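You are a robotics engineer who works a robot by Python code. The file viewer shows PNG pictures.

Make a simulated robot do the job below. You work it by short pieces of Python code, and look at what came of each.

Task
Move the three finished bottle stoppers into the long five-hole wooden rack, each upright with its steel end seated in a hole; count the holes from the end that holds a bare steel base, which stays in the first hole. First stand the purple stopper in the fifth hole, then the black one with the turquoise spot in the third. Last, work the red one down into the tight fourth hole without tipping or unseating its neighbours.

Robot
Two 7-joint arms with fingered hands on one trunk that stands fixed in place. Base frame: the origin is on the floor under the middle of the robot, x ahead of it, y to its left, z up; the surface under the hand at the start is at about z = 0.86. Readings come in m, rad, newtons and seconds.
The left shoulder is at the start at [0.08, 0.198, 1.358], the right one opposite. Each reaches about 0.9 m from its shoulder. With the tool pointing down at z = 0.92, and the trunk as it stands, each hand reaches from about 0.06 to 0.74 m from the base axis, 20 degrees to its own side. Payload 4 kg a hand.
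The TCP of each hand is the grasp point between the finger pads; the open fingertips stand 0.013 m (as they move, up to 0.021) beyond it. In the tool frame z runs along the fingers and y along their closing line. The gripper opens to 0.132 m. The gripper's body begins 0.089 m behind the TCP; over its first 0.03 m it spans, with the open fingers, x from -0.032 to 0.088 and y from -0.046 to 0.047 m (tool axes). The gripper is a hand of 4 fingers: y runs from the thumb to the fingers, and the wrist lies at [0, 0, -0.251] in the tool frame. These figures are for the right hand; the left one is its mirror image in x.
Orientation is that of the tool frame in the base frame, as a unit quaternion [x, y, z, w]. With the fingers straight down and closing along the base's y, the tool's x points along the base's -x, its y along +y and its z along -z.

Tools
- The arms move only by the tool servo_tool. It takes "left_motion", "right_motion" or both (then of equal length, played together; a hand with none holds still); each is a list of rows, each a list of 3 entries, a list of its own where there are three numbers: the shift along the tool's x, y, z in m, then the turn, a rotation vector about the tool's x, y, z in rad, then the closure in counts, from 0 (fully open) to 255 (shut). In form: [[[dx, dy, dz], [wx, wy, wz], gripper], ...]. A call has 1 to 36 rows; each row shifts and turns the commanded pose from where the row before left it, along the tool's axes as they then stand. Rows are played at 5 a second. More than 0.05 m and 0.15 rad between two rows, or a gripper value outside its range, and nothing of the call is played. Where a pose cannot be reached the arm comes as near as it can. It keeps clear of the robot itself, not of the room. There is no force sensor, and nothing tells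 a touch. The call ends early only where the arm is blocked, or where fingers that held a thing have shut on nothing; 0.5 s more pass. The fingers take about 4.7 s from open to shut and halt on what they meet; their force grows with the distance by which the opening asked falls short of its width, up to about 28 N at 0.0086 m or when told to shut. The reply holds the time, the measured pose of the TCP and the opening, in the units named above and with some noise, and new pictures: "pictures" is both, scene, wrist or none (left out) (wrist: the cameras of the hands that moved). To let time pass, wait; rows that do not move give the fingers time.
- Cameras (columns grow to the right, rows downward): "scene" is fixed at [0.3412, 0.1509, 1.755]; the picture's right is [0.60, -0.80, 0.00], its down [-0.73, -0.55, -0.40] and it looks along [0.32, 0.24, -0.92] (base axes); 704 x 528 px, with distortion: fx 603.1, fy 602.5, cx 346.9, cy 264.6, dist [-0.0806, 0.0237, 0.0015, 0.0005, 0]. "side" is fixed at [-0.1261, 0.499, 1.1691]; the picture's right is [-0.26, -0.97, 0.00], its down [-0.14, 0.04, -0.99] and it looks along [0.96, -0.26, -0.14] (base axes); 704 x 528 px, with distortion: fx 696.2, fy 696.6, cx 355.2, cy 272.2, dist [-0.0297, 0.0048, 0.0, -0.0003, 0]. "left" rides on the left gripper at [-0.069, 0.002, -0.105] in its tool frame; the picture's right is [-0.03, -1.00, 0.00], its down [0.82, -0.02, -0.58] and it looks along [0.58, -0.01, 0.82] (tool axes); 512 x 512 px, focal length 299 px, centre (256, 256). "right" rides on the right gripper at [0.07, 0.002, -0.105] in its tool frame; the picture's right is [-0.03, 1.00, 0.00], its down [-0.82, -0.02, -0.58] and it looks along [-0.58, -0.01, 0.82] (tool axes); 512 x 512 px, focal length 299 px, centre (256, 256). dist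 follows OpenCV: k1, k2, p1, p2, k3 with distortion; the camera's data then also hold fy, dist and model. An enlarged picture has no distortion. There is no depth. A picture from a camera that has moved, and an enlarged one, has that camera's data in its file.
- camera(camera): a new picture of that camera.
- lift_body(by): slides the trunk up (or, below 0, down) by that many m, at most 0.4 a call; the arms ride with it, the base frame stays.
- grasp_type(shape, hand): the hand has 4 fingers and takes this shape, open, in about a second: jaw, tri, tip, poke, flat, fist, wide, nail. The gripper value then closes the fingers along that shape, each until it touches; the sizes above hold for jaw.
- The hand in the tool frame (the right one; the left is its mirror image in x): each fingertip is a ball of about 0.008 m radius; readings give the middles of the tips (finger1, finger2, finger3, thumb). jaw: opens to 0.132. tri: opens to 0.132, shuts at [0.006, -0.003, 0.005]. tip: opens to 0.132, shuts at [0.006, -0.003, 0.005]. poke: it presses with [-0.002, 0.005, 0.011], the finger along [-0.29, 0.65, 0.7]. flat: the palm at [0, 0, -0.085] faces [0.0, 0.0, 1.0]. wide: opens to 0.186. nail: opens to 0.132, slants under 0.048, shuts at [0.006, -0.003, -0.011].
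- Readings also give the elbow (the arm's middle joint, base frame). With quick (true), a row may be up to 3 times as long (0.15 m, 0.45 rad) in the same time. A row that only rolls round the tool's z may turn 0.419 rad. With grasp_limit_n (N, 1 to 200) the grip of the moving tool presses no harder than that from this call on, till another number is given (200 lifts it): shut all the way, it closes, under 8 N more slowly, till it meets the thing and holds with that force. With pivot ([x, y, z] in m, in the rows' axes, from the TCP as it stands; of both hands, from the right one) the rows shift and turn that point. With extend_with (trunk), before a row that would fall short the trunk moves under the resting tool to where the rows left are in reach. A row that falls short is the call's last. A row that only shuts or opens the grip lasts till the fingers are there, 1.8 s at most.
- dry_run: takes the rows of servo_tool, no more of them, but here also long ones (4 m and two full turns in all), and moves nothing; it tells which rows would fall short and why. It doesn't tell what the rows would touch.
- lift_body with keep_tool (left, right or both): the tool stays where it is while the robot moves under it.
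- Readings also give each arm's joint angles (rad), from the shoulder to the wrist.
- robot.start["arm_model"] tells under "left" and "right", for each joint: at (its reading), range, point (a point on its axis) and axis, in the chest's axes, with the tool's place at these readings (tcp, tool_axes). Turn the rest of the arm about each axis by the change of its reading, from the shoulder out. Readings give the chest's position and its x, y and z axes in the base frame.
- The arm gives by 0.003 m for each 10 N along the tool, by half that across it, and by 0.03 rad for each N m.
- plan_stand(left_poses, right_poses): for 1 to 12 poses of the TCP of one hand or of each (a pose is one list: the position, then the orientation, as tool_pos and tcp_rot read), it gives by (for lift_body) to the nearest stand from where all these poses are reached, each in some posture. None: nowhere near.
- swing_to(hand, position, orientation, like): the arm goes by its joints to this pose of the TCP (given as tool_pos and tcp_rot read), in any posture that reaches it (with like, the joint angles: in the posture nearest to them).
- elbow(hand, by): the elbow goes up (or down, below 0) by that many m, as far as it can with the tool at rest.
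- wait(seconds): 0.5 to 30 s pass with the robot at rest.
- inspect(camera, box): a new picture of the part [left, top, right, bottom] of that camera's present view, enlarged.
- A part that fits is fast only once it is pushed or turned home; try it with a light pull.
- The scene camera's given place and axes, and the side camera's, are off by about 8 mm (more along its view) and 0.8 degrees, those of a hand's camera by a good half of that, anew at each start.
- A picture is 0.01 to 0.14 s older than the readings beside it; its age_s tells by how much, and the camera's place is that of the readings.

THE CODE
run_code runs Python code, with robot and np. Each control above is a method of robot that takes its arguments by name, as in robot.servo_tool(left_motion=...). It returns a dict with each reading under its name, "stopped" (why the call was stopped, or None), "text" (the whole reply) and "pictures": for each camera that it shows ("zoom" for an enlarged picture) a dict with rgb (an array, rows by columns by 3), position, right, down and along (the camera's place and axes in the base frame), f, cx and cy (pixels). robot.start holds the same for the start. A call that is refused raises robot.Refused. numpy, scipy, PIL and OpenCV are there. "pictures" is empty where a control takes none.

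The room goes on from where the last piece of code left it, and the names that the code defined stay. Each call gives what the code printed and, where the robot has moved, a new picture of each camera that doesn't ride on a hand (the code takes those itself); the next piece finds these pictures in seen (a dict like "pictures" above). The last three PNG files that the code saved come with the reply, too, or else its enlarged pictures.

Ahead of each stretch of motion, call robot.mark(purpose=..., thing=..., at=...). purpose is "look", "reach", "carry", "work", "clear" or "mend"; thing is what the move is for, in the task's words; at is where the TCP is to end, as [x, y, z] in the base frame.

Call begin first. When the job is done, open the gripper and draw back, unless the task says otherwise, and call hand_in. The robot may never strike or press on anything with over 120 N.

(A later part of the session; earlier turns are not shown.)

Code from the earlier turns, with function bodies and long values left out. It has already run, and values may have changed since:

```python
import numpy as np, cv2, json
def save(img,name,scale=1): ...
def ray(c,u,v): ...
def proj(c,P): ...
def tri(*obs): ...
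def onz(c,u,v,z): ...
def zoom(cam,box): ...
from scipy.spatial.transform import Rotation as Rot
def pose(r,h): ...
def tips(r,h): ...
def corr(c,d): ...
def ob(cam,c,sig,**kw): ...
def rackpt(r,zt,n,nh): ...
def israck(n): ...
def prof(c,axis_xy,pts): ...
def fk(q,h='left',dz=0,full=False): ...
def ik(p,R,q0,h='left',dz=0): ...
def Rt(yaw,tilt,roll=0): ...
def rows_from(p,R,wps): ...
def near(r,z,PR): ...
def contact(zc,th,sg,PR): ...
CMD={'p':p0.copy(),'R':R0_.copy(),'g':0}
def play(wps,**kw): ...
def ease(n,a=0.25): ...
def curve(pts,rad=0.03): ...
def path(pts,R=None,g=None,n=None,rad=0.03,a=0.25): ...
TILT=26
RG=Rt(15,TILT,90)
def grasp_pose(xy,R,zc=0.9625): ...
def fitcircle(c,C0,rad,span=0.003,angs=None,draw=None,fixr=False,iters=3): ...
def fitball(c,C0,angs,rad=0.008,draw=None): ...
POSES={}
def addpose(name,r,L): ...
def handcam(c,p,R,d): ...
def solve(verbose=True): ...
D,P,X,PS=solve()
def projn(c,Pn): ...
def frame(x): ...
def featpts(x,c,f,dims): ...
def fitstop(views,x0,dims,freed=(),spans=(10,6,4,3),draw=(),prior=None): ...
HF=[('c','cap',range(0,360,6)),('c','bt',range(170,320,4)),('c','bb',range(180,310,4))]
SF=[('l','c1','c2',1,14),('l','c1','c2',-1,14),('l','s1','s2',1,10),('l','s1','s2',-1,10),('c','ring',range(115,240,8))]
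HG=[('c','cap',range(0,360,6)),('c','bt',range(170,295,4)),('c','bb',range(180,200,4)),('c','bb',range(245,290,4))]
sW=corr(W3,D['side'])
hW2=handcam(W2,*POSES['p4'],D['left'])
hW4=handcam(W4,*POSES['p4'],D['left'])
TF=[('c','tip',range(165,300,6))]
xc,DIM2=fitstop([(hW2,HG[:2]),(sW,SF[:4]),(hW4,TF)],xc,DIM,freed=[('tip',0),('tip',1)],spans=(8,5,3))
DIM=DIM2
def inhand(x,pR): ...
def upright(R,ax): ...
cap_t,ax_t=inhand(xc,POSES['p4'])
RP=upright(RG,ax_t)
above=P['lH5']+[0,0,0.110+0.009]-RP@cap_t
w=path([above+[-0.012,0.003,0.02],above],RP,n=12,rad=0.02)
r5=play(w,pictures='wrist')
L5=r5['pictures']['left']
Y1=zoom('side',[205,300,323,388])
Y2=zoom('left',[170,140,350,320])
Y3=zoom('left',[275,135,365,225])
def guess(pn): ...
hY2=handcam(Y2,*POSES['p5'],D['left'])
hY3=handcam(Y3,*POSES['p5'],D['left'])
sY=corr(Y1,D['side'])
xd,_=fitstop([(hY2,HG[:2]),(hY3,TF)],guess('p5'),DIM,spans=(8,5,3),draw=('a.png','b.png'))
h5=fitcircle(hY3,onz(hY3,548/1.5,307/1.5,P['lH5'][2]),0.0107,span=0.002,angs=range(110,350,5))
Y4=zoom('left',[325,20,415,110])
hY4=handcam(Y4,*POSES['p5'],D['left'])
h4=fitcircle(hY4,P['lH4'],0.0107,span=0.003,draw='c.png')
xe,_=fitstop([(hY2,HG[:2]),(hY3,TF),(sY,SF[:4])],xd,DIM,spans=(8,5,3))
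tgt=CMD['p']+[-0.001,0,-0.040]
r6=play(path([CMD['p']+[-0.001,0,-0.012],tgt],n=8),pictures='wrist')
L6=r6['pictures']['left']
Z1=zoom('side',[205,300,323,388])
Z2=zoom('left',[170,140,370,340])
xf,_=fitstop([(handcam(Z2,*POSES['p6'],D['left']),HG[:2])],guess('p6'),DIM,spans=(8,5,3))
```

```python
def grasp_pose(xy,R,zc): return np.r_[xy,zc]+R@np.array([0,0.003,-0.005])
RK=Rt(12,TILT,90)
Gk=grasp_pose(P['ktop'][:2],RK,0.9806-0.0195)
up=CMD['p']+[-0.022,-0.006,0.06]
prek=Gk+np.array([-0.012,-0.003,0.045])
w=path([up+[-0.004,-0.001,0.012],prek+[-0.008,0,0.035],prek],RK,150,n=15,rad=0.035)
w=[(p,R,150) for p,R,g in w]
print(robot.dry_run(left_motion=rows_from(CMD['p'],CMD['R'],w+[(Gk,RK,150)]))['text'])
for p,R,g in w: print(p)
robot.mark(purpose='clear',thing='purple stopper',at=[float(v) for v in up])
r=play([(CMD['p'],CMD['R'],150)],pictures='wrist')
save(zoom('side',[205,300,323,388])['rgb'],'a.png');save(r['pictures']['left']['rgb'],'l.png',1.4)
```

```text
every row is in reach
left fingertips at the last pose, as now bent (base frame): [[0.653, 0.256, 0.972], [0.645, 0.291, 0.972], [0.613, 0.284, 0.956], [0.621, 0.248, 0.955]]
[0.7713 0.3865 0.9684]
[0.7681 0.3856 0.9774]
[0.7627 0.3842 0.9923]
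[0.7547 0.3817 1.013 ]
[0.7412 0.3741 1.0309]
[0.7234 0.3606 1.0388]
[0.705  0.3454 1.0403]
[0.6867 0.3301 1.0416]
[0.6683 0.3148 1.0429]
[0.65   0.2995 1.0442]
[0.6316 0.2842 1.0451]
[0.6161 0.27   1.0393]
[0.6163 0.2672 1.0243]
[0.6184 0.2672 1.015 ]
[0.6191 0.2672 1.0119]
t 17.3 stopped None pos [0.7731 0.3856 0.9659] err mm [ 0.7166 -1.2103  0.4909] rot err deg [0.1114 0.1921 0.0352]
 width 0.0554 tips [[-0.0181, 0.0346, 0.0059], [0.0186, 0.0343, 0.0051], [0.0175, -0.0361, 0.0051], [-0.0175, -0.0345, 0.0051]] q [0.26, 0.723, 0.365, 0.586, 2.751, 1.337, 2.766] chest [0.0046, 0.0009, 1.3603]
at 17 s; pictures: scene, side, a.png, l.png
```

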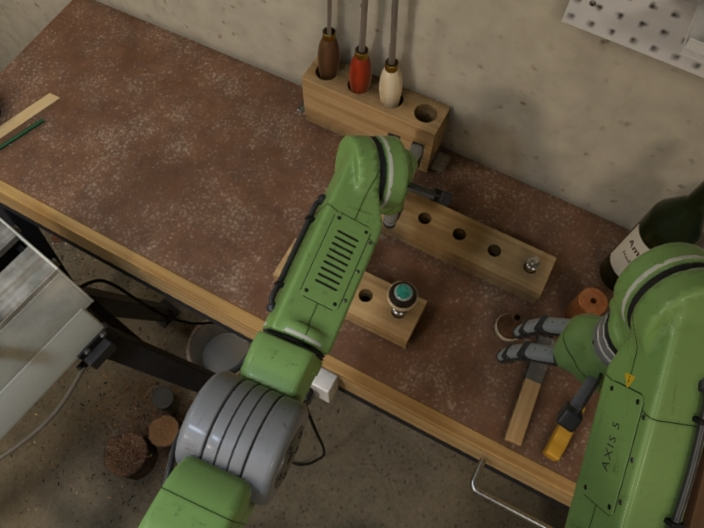

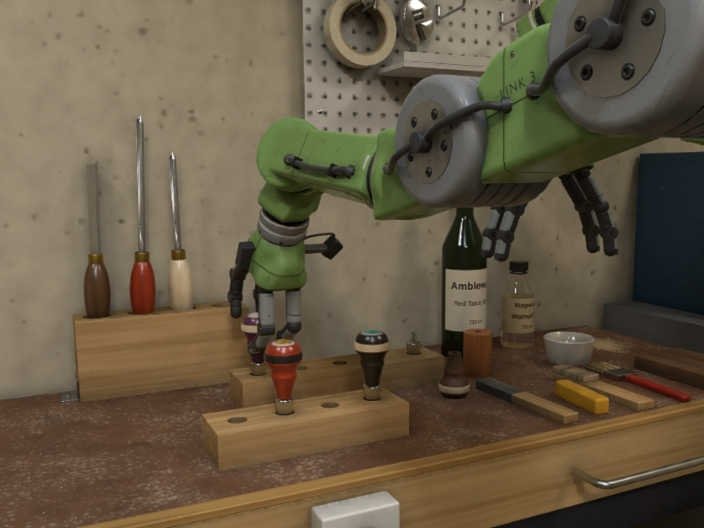

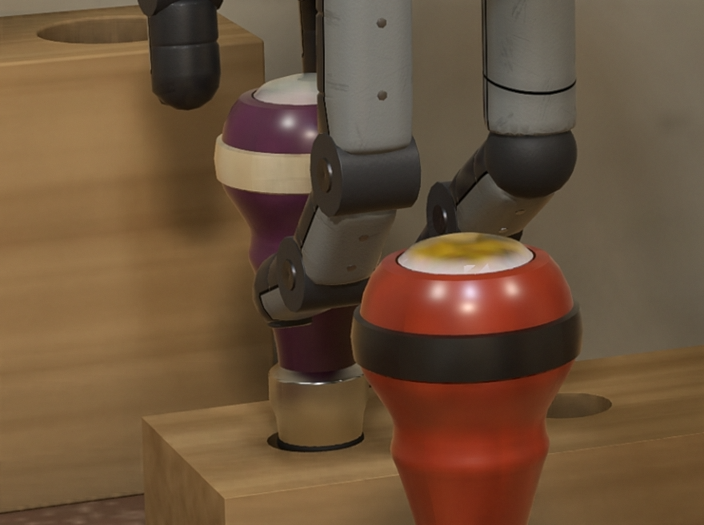

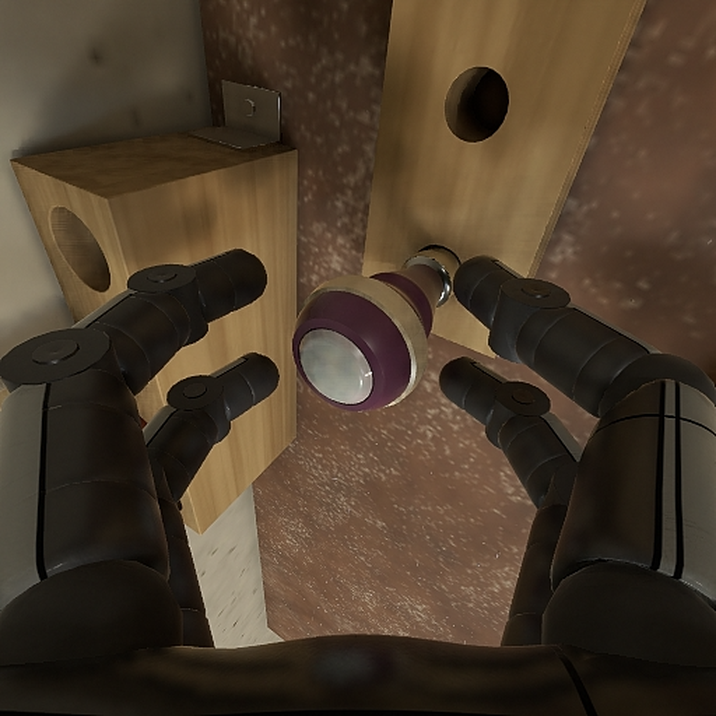

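```python
CMD['p']=CMD['p']+[0.0003,-0.001,0.0005]
w=path([up+[-0.002,-0.001,0.014],prek+[-0.006,0,0.035],prek],RK,150,n=15,rad=0.035)
robot.mark(purpose='reach',thing='black stopper with the turquoise spot',at=[float(v) for v in Gk])
r7=play(w,pictures='wrist');L7=r7['pictures']['left'];addpose('p7',r7,L7)
def zat(cam,c,Pt,half):
    u,v=proj(c,Pt);W,H=(512,512) if cam in('left','right') else (704,528);hx=half*W/H
    u=np.clip(u,hx,W-hx);v=np.clip(v,half,H-half);return zoom(cam,[u-hx,v-half,u+hx,v+half])
h7=handcam(L7,*POSES['p7'],D['left'])
K1=zat('left',h7,P['ktop']-[0,0,0.015],75);hK1=handcam(K1,*POSES['p7'],D['left'])
xk,_=fitstop([(hK1,HF[:2])],np.r_[P['ktop'],0,0],DIM,spans=(16,10,6,4,3),draw=('a.png',),prior=(np.r_[P['ktop'],0,0],np.array([1,1,0.0003,0.005,0.005])))
print(P['ktop'],POSES['p7'][0],CMD['p'])
save(L7['rgb'],'l.png',1.4);save(zoom('side',[205,300,323,388])['rgb'],'b.png')
```

```text
t 21.3 stopped None pos [0.6187 0.268  1.0112] err mm [-0.4089  0.8425 -0.7091] rot err deg [ 0.0028 -0.0378 -0.0919]
 width 0.0556 tips [[-0.0181, 0.0346, 0.0059], [0.0186, 0.0343, 0.0051], [0.0181, -0.0356, 0.0048], [-0.0175, -0.0345, 0.0051]] q [0.108, -0.066, 0.998, 1.143, 2.445, 1.981, 2.578] chest [0.0044, 0.0006, 1.3613]
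cap [0.6313 0.2708 0.9793] top leans deg (x,y) [0.1979 0.4676] med 1.11
[0.6306 0.2701 0.9806] [0.6185 0.2679 1.0111] [0.6191 0.2672 1.0119]
at 21 s; pictures: scene, side, a.png, l.png, b.png
```

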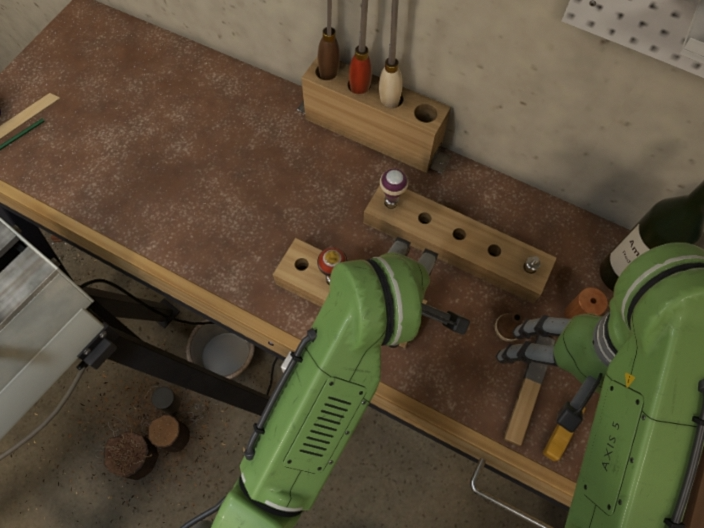

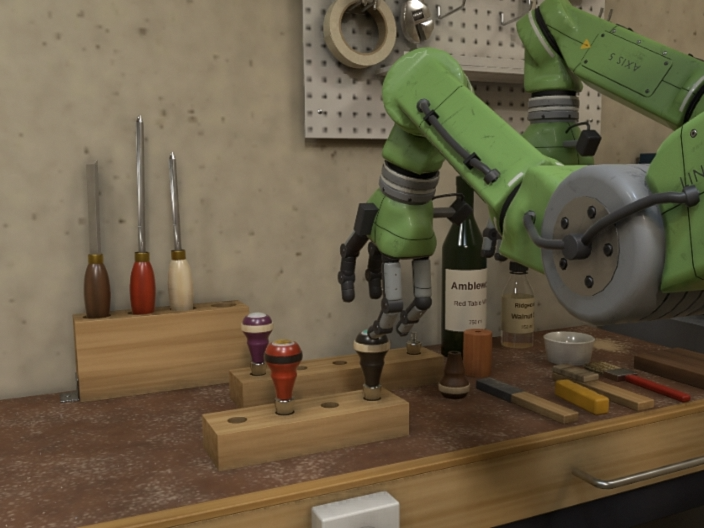

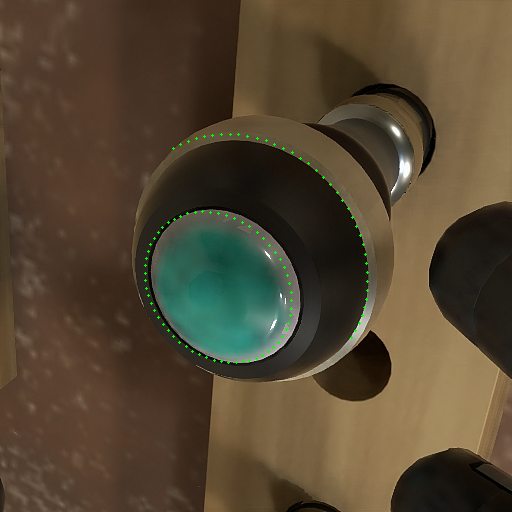

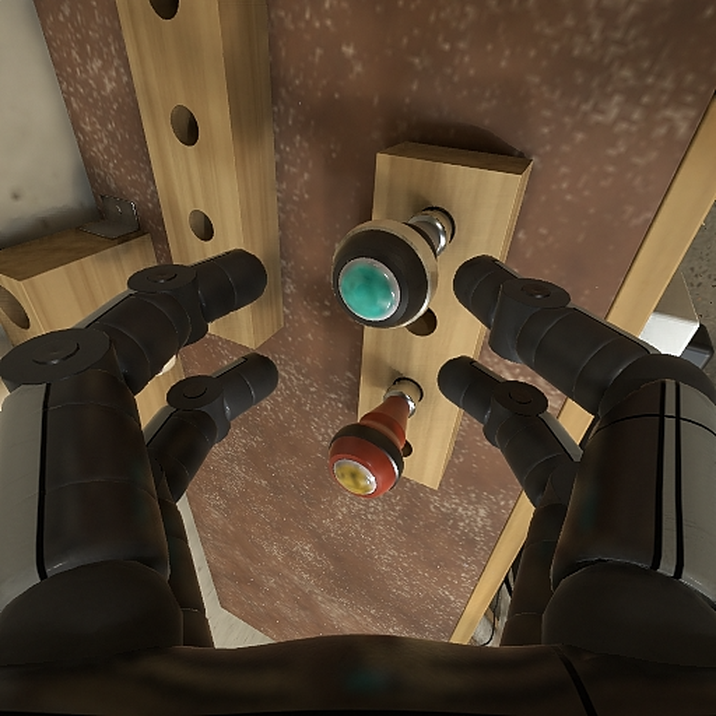

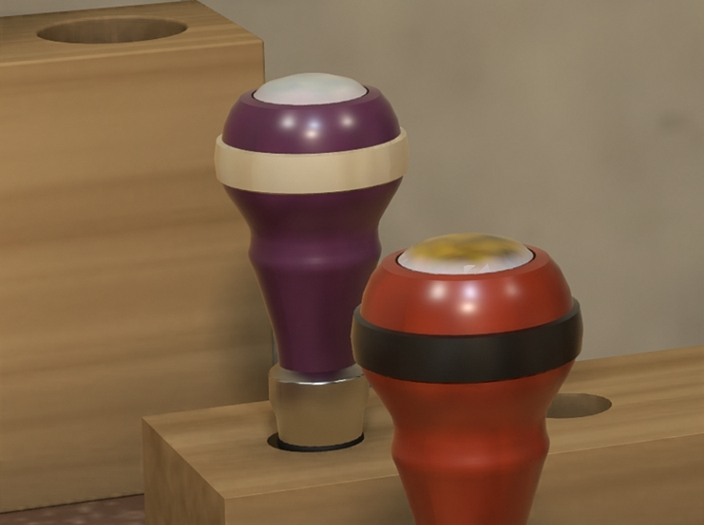

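```python
fk_=fitcircle(hK1,onz(hK1,226,286,0.9805),0.0124,span=0.001);print(fk_)
DIM['bi']=[0.0197,0.0095]
HI=[('c','cap',range(0,360,6)),('c','bi',range(165,325,4))]
xk,D2=fitstop([(hK1,HI)],np.r_[fk_[0],0,0],DIM,freed=[('bi',0),('bi',1)],spans=(5,4,3),draw=('a.png',),prior=(np.r_[P['ktop'],0,0],np.array([1,1,1,0.002,0.002])));print(D2['bi']);DIM=D2
for n in ('lH3','lH4'):
    k=handcam(zat('left',h7,P[n],45),*POSES['p7'],D['left']);print(n,fitcircle(k,P[n],0.0107,span=0.003))
save(K1['rgb'],'b.png')
```

```text
(array([0.6299, 0.2693, 0.9805]), np.float64(0.012379192378943983), 3.118486742084703e-05)
cap [0.6298 0.2691 0.9808] top leans deg (x,y) [0.0094 0.0428] med 0.02
[np.float64(0.019569073358502675), np.float64(0.009326142422342506)]
lH3 (array([0.7919, 0.2681, 0.9003]), np.float64(0.010680252521178376), 3.742332103906683e-05)
lH4 (array([0.7819, 0.3268, 0.9003]), np.float64(0.01065425138670762), 4.724756047037263e-05)
at 21 s; pictures: a.png, b.png
```

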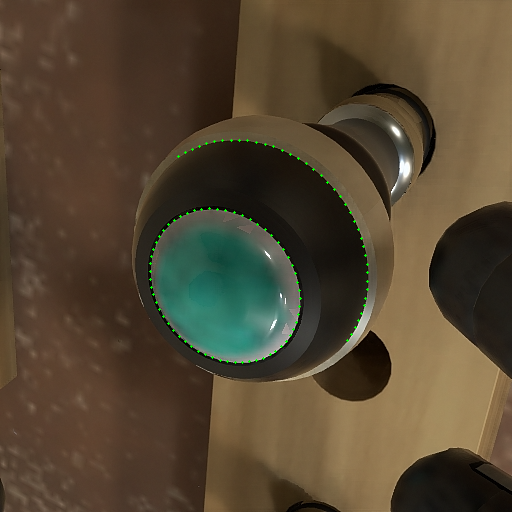

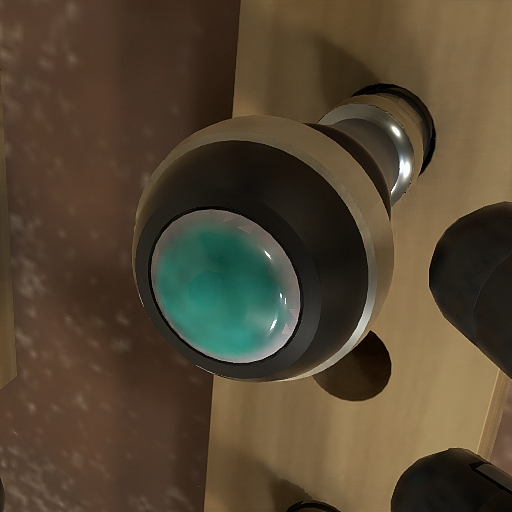

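```python
Gk=grasp_pose(xk[:2],RK,xk[2]-0.0195)+(CMD['p']-POSES['p7'][0])
robot.mark(purpose='reach',thing='black stopper with the turquoise spot',at=[float(v) for v in Gk])
r8=play(path([Gk],RK,162,n=6)+[(Gk,RK,255)],grasp_limit_n=14,pictures='wrist');L8=r8['pictures']['left'];addpose('p8',r8,L8)
K2=zoom('left',[170,140,350,320]);K3=zoom('side',[310,320,440,418])
HI2=[('c','cap',range(0,360,6)),('c','bi',range(165,300,4))]
hK2=handcam(K2,*POSES['p8'],D['left'])
best=None
for dx in (-0.002,0,0.002):
    x,_=fitstop([(hK2,HI2)],xk+np.r_[POSES['p8'][0]-grasp_pose(xk[:2],RK,xk[2]-0.0195)+[dx,0,0.001],0,0],DIM,spans=(14,10,6,4,3))
print(inhand(x,POSES['p8']))
```

```text
t 25.1 stopped None pos [0.6317 0.2688 0.9662] err mm [ 0.7704  0.3438 -1.7715] rot err deg [ 0.0028 -0.0378 -0.0919]
 width 0.0234 tips [[-0.0174, 0.0151, 0.004], [0.0183, 0.0191, 0.0036], [0.0185, -0.0201, 0.0031], [-0.019, -0.0178, 0.0043]] q [0.106, -0.023, 0.874, 1.115, 2.52, 1.827, 2.66] chest [0.0047, 0.0009, 1.3613]
cap [0.6288 0.2693 0.9822] top leans deg (x,y) [-1.821   1.6058] med 0.24
cap [0.6288 0.2693 0.9822] top leans deg (x,y) [-1.7895  1.6056] med 0.25
cap [0.6287 0.2632 0.9889] top leans deg (x,y) [3.1864 6.698 ] med 0.7
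(array([-0.0041,  0.0066, -0.0213]), array([ 0.1022,  0.5059, -0.8565]))
at 25 s; pictures: scene, side, 084_zoom.png, 085_zoom.png
```

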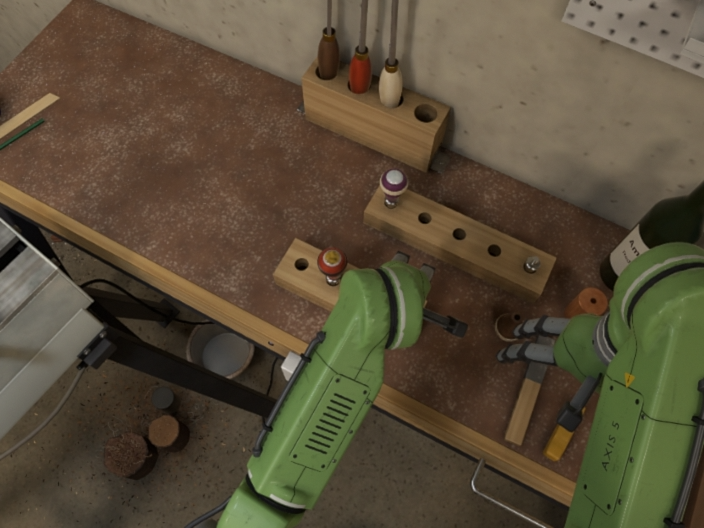

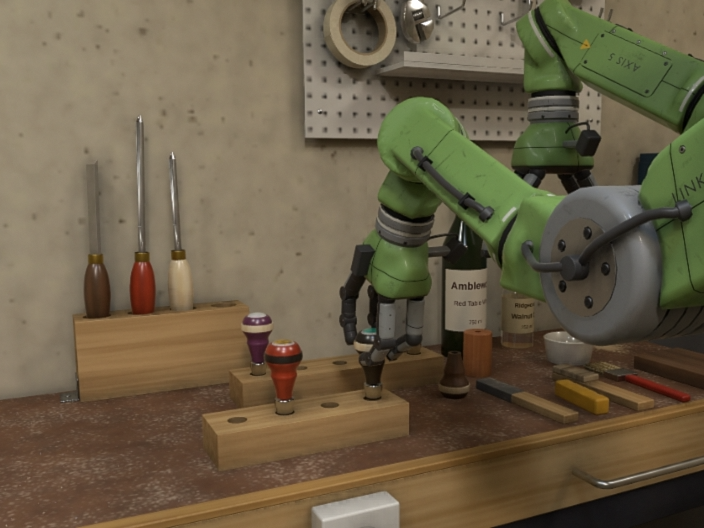

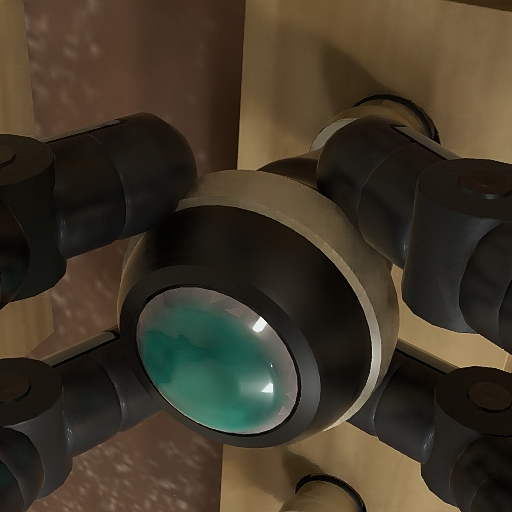

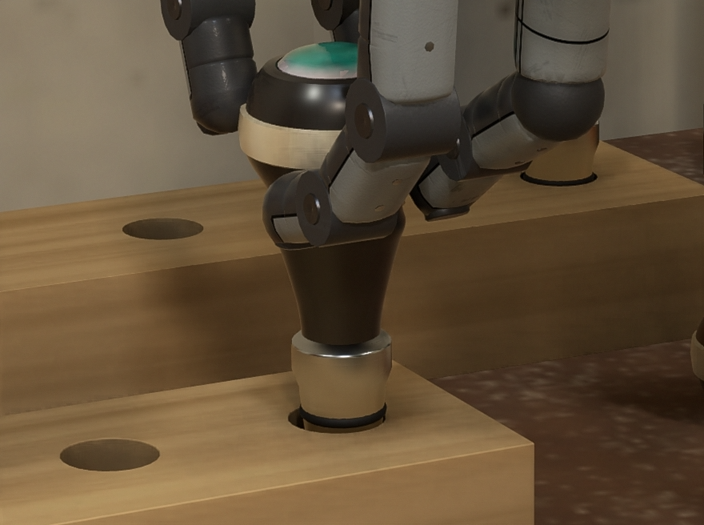

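```python
x8,_=fitstop([(hK2,HI2)],np.r_[0.6288,0.2693,0.9822,-0.03,0.028],DIM,spans=(5,4,3))
cap_t,ax_t=inhand(x8,POSES['p8']);print(cap_t,ax_t)
RP=upright(RK,ax_t);H3=np.array([0.7922,0.2682,0.9003])
above=H3+[0,0,0.110+0.014]-RP@cap_t
robot.mark(purpose='carry',thing='black stopper with the turquoise spot',at=[float(v) for v in above-[0,0,0.044]])
w=path([CMD['p']+[0,0,0.062],above+[-0.006,0,0.018],above],RP,n=18,rad=0.024)
n0=5;wv=Rot.from_matrix(RK.T@RP).as_rotvec()
w=[(p,RK@Rot.from_rotvec(wv*np.clip((i+1-n0)/(len(w)-n0-2),0,1)).as_matrix(),255) for i,(p,R,g) in enumerate(w)]
for p,R,g in w: print(p)
d=robot.dry_run(left_motion=rows_from(CMD['p'],CMD['R'],w+[(above-[0,0,0.046],RP,255)]))['text'];print(d)
if d.startswith('every row'):
    r9=play(w,pictures='wrist');L9=r9['pictures']['left'];addpose('p9',r9,L9)
    M1=zoom('side',[280,290,398,378]);M2=zoom('left',[170,140,350,320]);M3=zoom('left',[265,130,355,220])
```

```text
cap [0.6288 0.2693 0.9822] top leans deg (x,y) [-1.8151  1.6161] med 0.26
[ 0.0019  0.0049 -0.0147] [ 0.0343  0.4166 -0.9084]
[0.6309 0.2685 0.9698]
[0.6309 0.2685 0.9754]
[0.6309 0.2685 0.9846]
[0.6309 0.2685 0.9975]
[0.6318 0.2684 1.0141]
[0.6414 0.2684 1.027 ]
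[0.6577 0.2682 1.0294]
[0.6743 0.2681 1.0291]
[0.6909 0.268  1.0288]
[0.7076 0.2679 1.0285]
[0.7242 0.2677 1.0281]
[0.7408 0.2676 1.0278]
[0.7575 0.2675 1.0275]
[0.7741 0.2673 1.0266]
[0.7864 0.2672 1.0231]
[0.7917 0.2672 1.0159]
[0.7935 0.2672 1.0106]
[0.7941 0.2672 1.0089]
every row is in reach
left fingertips at the last pose, as now bent (base frame): [[0.813, 0.253, 0.964], [0.809, 0.289, 0.967], [0.774, 0.282, 0.951], [0.784, 0.247, 0.951]]
t 29.2 stopped None pos [0.7945 0.2654 1.0087] err mm [ 0.4246 -1.8218 -0.1546] rot err deg [ 0.2229 -0.022   0.1334]
 width 0.0232 tips [[-0.0174, 0.0151, 0.004], [0.0183, 0.0191, 0.0036], [0.0185, -0.0201, 0.0031], [-0.019, -0.0178, 0.0043]] q [0.061, 0.902, 0.325, 0.476, 2.595, 1.522, 2.848] chest [0.0054, 0.0013, 1.3621]
at 29 s; pictures: scene, side, 089_zoom.png, 090_zoom.png, 091_zoom.png
```

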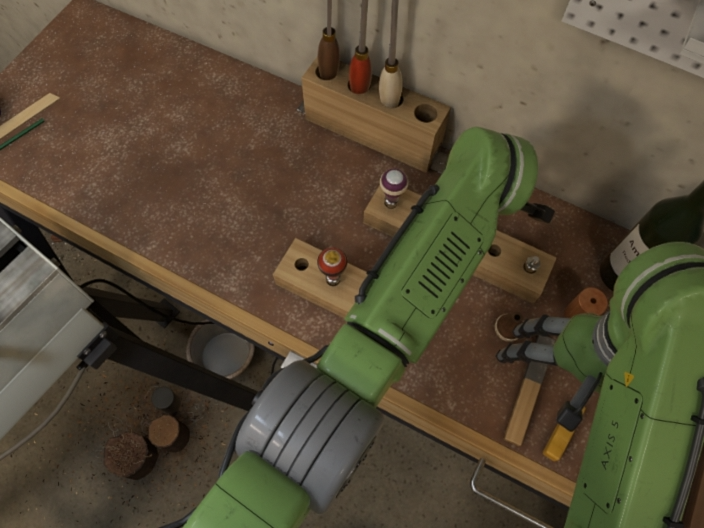

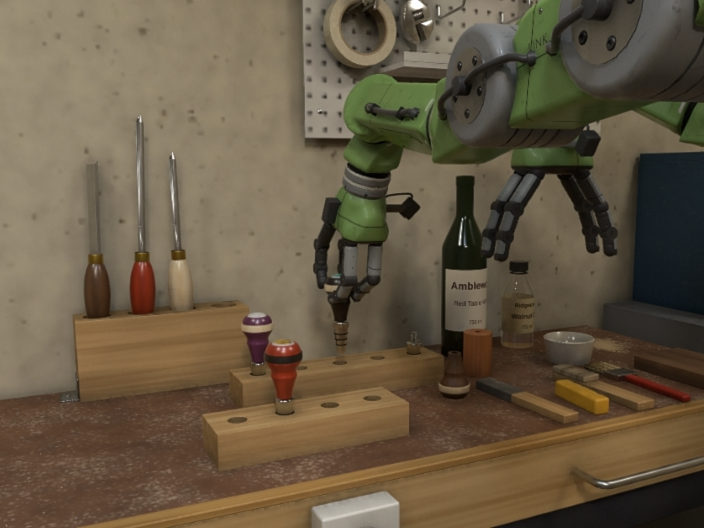

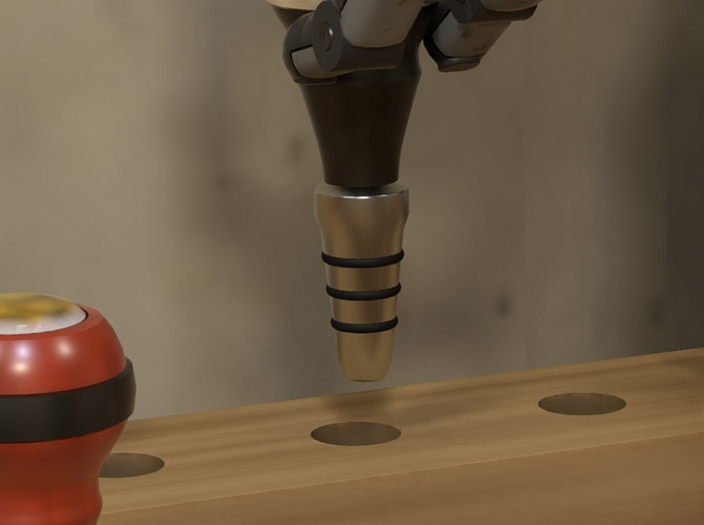

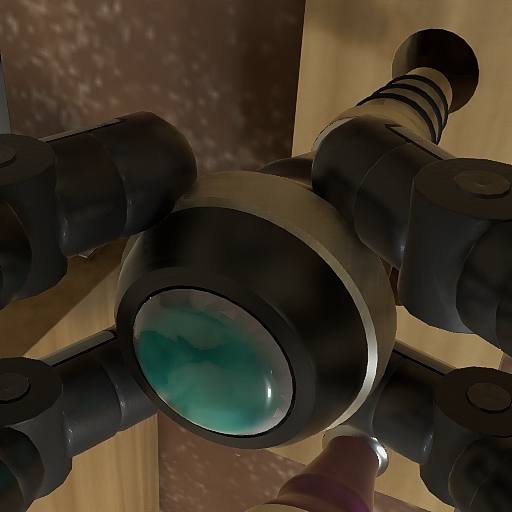

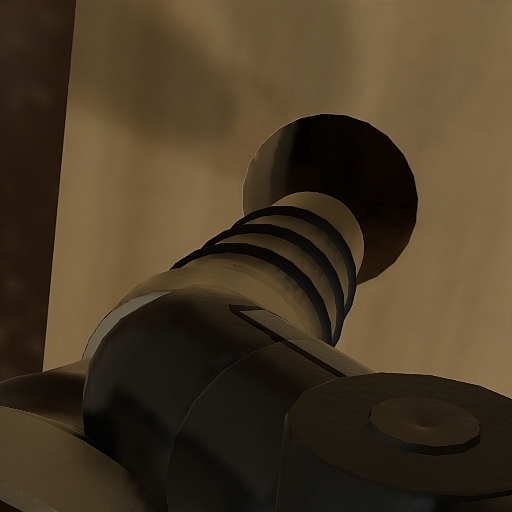

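```python
hM2=handcam(M2,*POSES['p9'],D['left']);hM3=handcam(M3,*POSES['p9'],D['left']);sM=corr(M1,D['side'])
x9,_=fitstop([(hM2,HI2)],guess('p9'),DIM,spans=(7,5,3),draw=('a.png',))
x9,_=fitstop([(hM2,HI2),(hM3,TF)],x9,DIM,spans=(8,5,3),draw=('a.png','b.png'))
print('tip',x9[:3]-frame(x9)[0]*0.11)
h3=fitcircle(hM3,onz(hM3,330,200,0.9003),0.0107,span=0.002,angs=range(125,350,5));print('hole3',h3)
xs,_=fitstop([(hM2,HI2),(hM3,TF),(sM,SF[:4])],x9,DIM,spans=(8,5,3),draw=('a.png','b.png','c.png'))
print('tip',xs[:3]-frame(xs)[0]*0.11, 'side hole',proj(sM,h3[0]),proj(sM,xs[:3]-frame(xs)[0]*0.11))
```

```text
cap [0.7931 0.2669 1.0239] top leans deg (x,y) [0.8158 0.257 ] med 0.29
cap [0.7931 0.267  1.0239] top leans deg (x,y) [0.7736 0.1154] med 0.29
tip [0.7916 0.2667 0.9139]
hole3 (array([0.7934, 0.2682, 0.9003]), np.float64(0.010729179755194662), 2.591313792354999e-05)
cap [0.7931 0.267  1.0238] top leans deg (x,y) [0.776  0.1221] med 0.31
tip [0.7916 0.2668 0.9138] side hole [357.0863 432.6515] [363.9695 378.6205]
at 29 s; pictures: a.png, b.png, c.png
```

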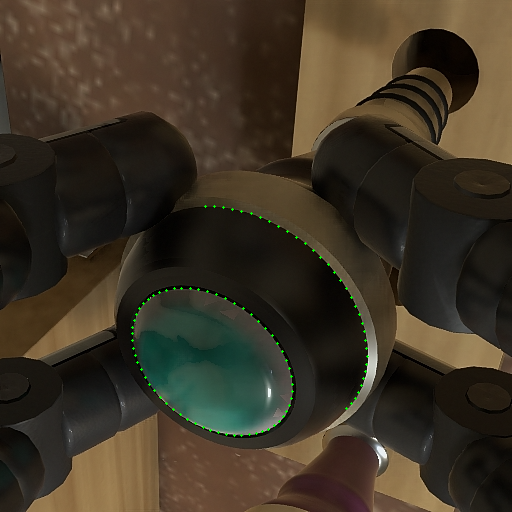

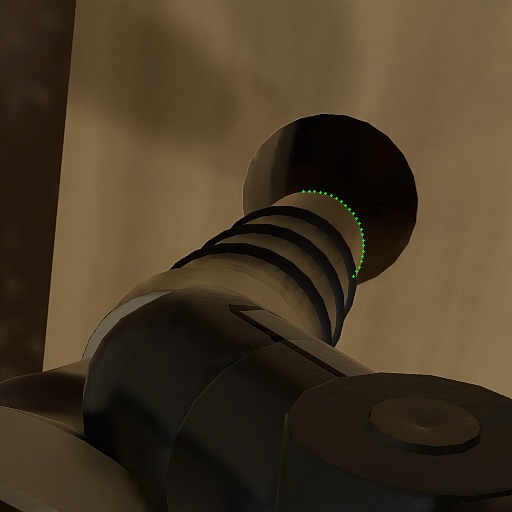

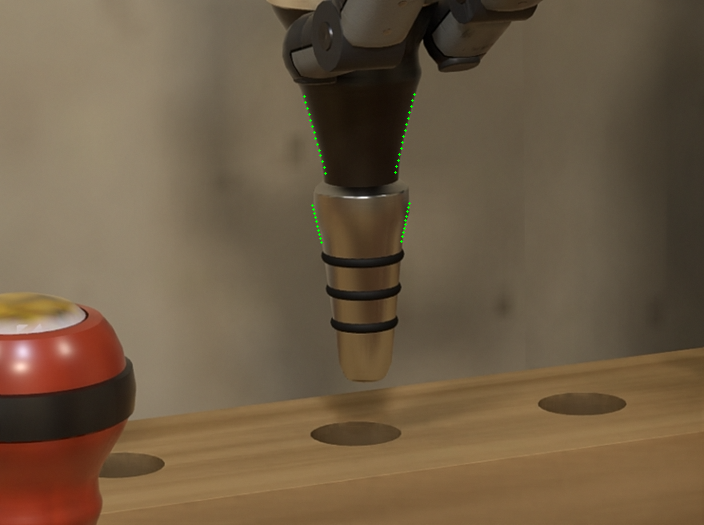

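```python
cap_t,ax_t=inhand(xs,POSES['p9'])
def place_target(pn,cap_xyz):
    p,R=POSES[pn];R2=upright(R,ax_t);p2=np.array(cap_xyz)-R2@cap_t
    return CMD['p']+(p2-p),R2@R.T@CMD['R']
tp_,tR=place_target('p9',[h3[0][0],h3[0][1]+0.0004,0.9796])
robot.mark(purpose='carry',thing='black stopper with the turquoise spot',at=[float(v) for v in tp_])
w=path([tp_+[0,0,0.031],tp_],n=8,rad=0.005)
wv=Rot.from_matrix(CMD['R'].T@tR).as_rotvec()
w=[(p,CMD['R']@Rot.from_rotvec(wv*min(1,(i+1)/3)).as_matrix(),255) for i,(p,R,g) in enumerate(w)]
r10=play(w,pictures='wrist');L10=r10['pictures']['left'];addpose('p10',r10,L10)
N1=zoom('side',[280,290,398,378]);N2=zoom('left',[170,140,350,320])
x,_=fitstop([(handcam(N2,*POSES['p10'],D['left']),HI2)],guess('p10'),DIM,spans=(7,5,3));print(inhand(x,POSES['p10']),cap_t,ax_t)
```

```text
t 32.0 stopped None pos [0.7943 0.269  0.9648] err mm [-0.2531  0.1867  0.1383] rot err deg [-0.0065 -0.09    0.2411]
 width 0.0235 tips [[-0.0174, 0.0151, 0.004], [0.0183, 0.0191, 0.0036], [0.0181, -0.0191, 0.0042], [-0.0185, -0.016, 0.0041]] q [0.068, 0.92, 0.213, 0.468, 2.653, 1.374, 2.909] chest [0.005, 0.0012, 1.3621]
cap [0.7922 0.2705 0.9809] top leans deg (x,y) [-0.3641  0.8531] med 0.28
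(array([ 0.0023,  0.0056, -0.015 ]), array([ 0.0492,  0.4267, -0.9031])) [ 0.0021  0.0055 -0.0147] [ 0.0377  0.4298 -0.9021]
at 32 s; pictures: scene, side, 094_zoom.png, 095_zoom.png
```

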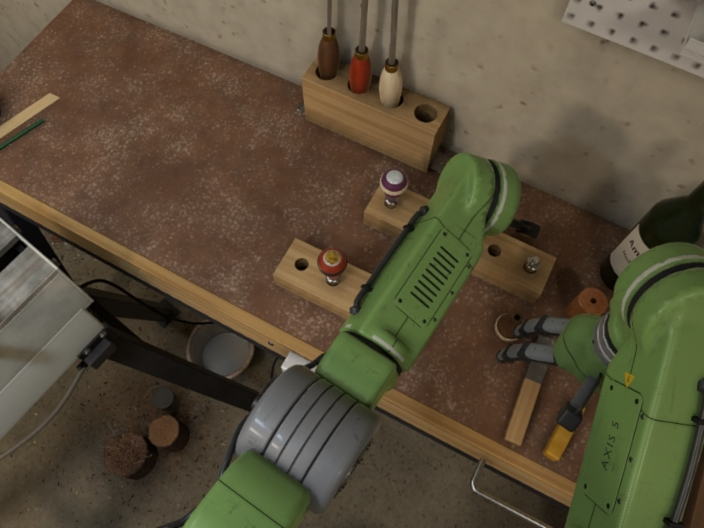

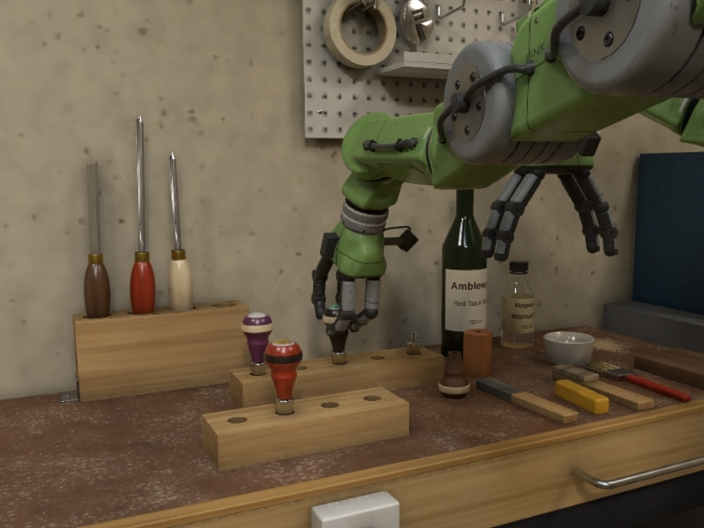

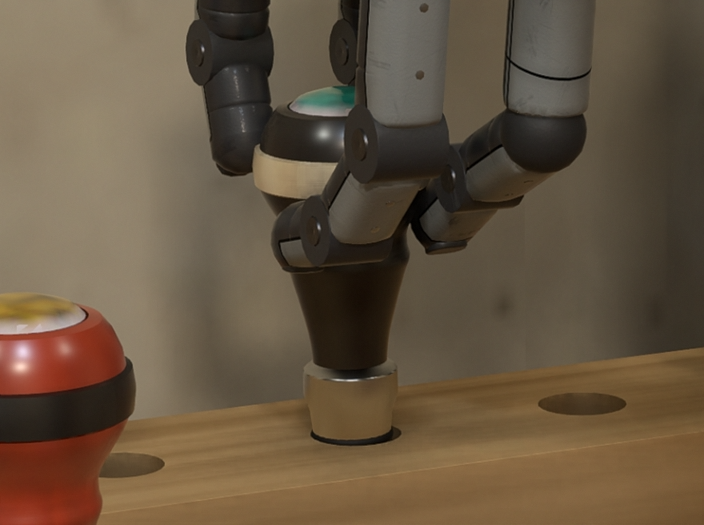

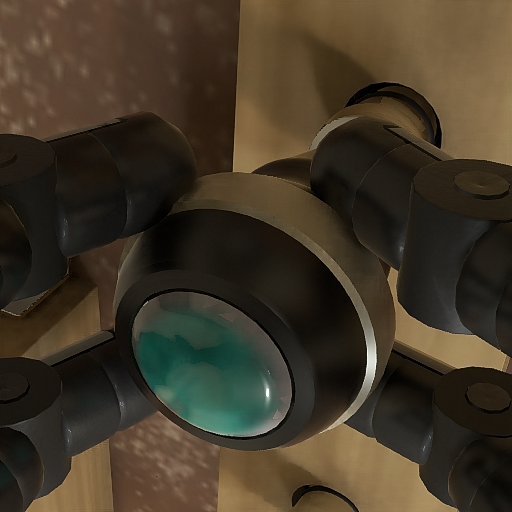

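```python
RR=Rt(12,TILT,90)
Gr=grasp_pose(P['rtop'][:2]+[-0.0005,-0.0003],RR,0.9806-0.018)
up=CMD['p']+[-0.022,-0.004,0.074]
prer=Gr+np.array([-0.012,-0.003,0.045])
w=path([up,prer+[-0.006,0,0.035],prer],RR,150,n=15,rad=0.035);w=[(p,R,150) for p,R,g in w]
d=robot.dry_run(left_motion=rows_from(CMD['p'],CMD['R'],w+[(Gr,RR,150)]))['text'];print(d)
if d.startswith('every row'):
    robot.mark(purpose='clear',thing='black stopper with the turquoise spot',at=[float(v) for v in CMD['p']])
    play([(CMD['p'],CMD['R'],150)])
    robot.mark(purpose='reach',thing='red stopper',at=[float(v) for v in Gr])
    r11=play(w,pictures='wrist');L11=r11['pictures']['left'];addpose('p11',r11,L11)
    h11=handcam(L11,*POSES['p11'],D['left'])
    Q1=zat('left',h11,P['rtop']-[0,0,0.015],75);hQ1=handcam(Q1,*POSES['p11'],D['left'])
    Q2=zoom('side',[225,290,385,410]);Q3=zoom('scene',[350,150,570,315])
    print(proj(hQ1,P['rtop']))
```

```text
every row is in reach
left fingertips at the last pose, as now bent (base frame): [[0.631, 0.365, 0.971], [0.627, 0.401, 0.973], [0.594, 0.394, 0.956], [0.604, 0.358, 0.957]]
t 33.5 stopped None pos [0.7935 0.2688 0.9649] err mm [-1.0531 -0.0133  0.2383] rot err deg [0.0127 0.0736 0.0902]
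 width 0.0546 tips [[-0.0177, 0.0364, 0.0049], [0.018, 0.0357, 0.005], [0.017, -0.0351, 0.0047], [-0.019, -0.0358, 0.0047]] q [0.066, 0.92, 0.211, 0.468, 2.651, 1.374, 2.909] chest [0.005, 0.0012, 1.3621]
t 37.5 stopped None pos [0.6011 0.375  1.0145] err mm [ 0.5819 -0.5906  1.0909] rot err deg [-0.1345  0.1066 -0.2815]
 width 0.0546 tips [[-0.0177, 0.0364, 0.0049], [0.018, 0.0357, 0.005], [0.017, -0.0351, 0.0047], [-0.019, -0.0358, 0.0047]] q [0.361, -0.044, 1.016, 1.096, 2.562, 1.976, 2.354] chest [0.0034, 0.0008, 1.3609]
[217.83   291.0738]
at 38 s; pictures: scene, side, 100_zoom.png, 101_zoom.png, 102_zoom.png
```

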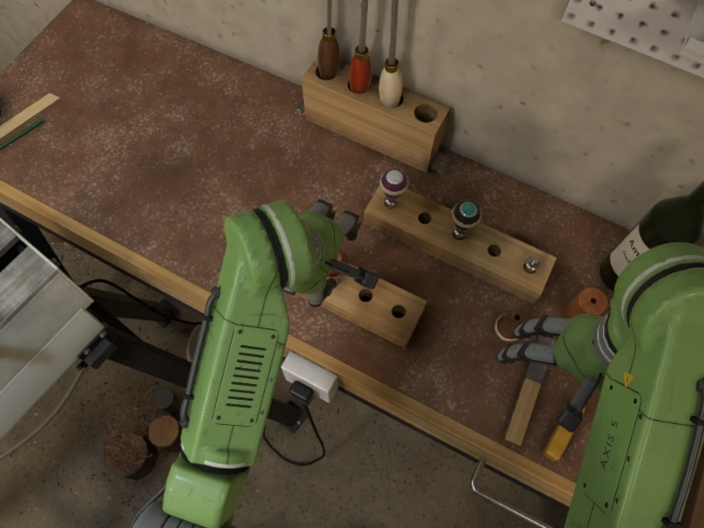

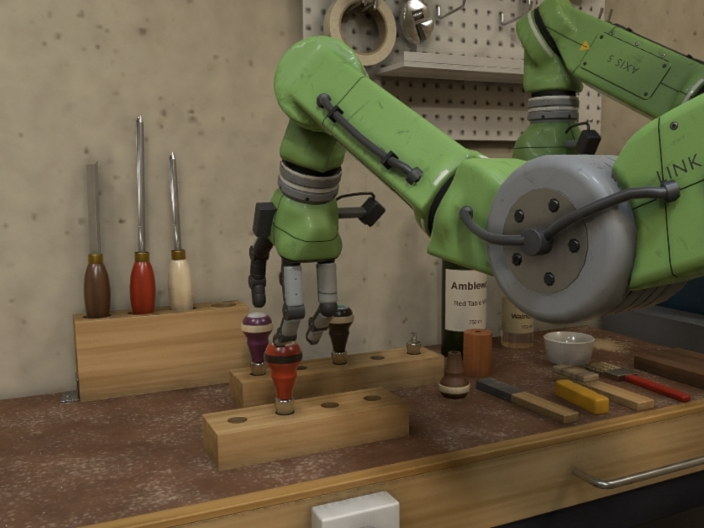

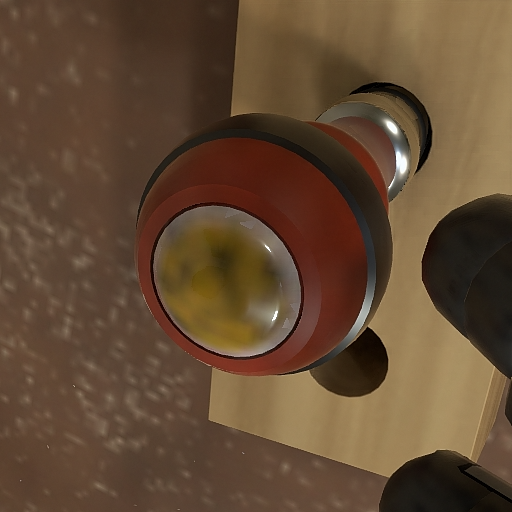

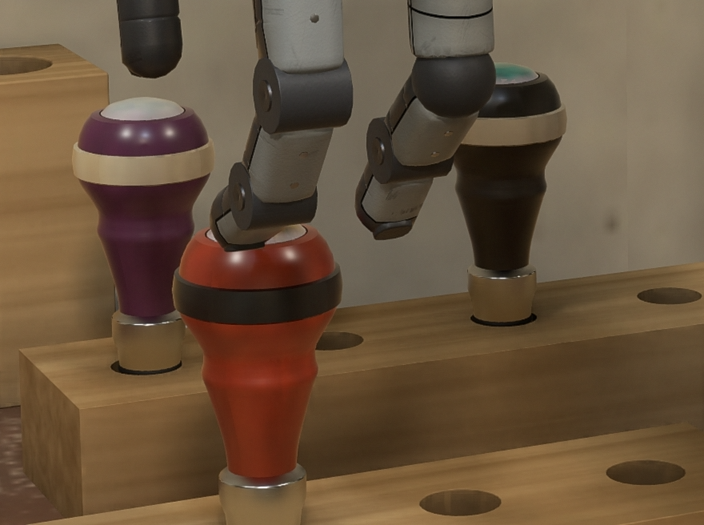

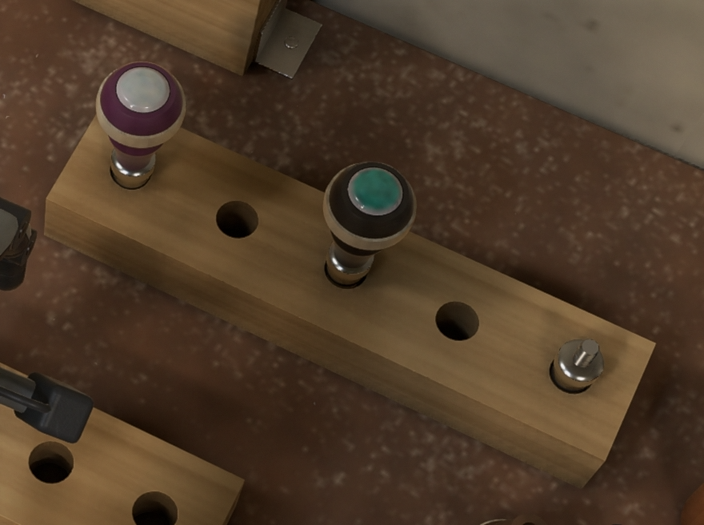

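```python
f_=fitcircle(hQ1,onz(hQ1,228,281,0.9806),0.0124,span=0.001);print(f_)
xr,_=fitstop([(hQ1,HI)],np.r_[f_[0],0,0],DIM,spans=(4,3),draw=('a.png',))
assert np.linalg.norm(xr[:3]-P['rtop'])<0.004
Gr=grasp_pose(xr[:2]+[0,0.0003],RR,xr[2]-0.018)+(CMD['p']-POSES['p11'][0])
robot.mark(purpose='reach',thing='red stopper',at=[float(v) for v in Gr])
r12=play(path([Gr],RR,162,n=6)+[(Gr,RR,255)],grasp_limit_n=22,pictures='wrist');L12=r12['pictures']['left'];addpose('p12',r12,L12)
Q4=zoom('left',[170,140,350,320]);Q5=zoom('side',[220,325,350,423])
hQ4=handcam(Q4,*POSES['p12'],D['left'])
cap_t=np.array([0.001,0.006,-0.0135]);ax_t=np.array([0.02,0.45,-0.893])
x12,_=fitstop([(hQ4,HI2)],guess('p12'),DIM,spans=(14,10,6,4,3),draw=('b.png',));print(inhand(x12,POSES['p12']))
save(Q5['rgb'],'c.png')
```

```text
(array([0.6118, 0.3772, 0.9806]), np.float64(0.012418970911188293), 2.8815239836340635e-05)
cap [0.6116 0.3766 0.9815] top leans deg (x,y) [0.0134 0.377 ] med 0.26
t 40.7 stopped None pos [0.6135 0.378  0.9673] err mm [ 1.7834  0.5672 -0.4544] rot err deg [-0.1345  0.1066 -0.2815]
 width 0.0246 tips [[-0.018, 0.018, 0.0049], [0.0181, 0.0163, 0.0041], [0.0177, -0.0163, 0.0039], [-0.0201, -0.0168, 0.0039]] q [0.358, 0.0, 0.885, 1.066, 2.641, 1.812, 2.431] chest [0.0037, 0.0009, 1.3609]
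cap [0.612  0.377  0.9837] top leans deg (x,y) [0.3829 0.3924] med 0.3
(array([-0.0011,  0.006 , -0.0154]), array([ 0.0046,  0.4443, -0.8959]))
at 41 s; pictures: scene, side, a.png, b.png, c.png
```

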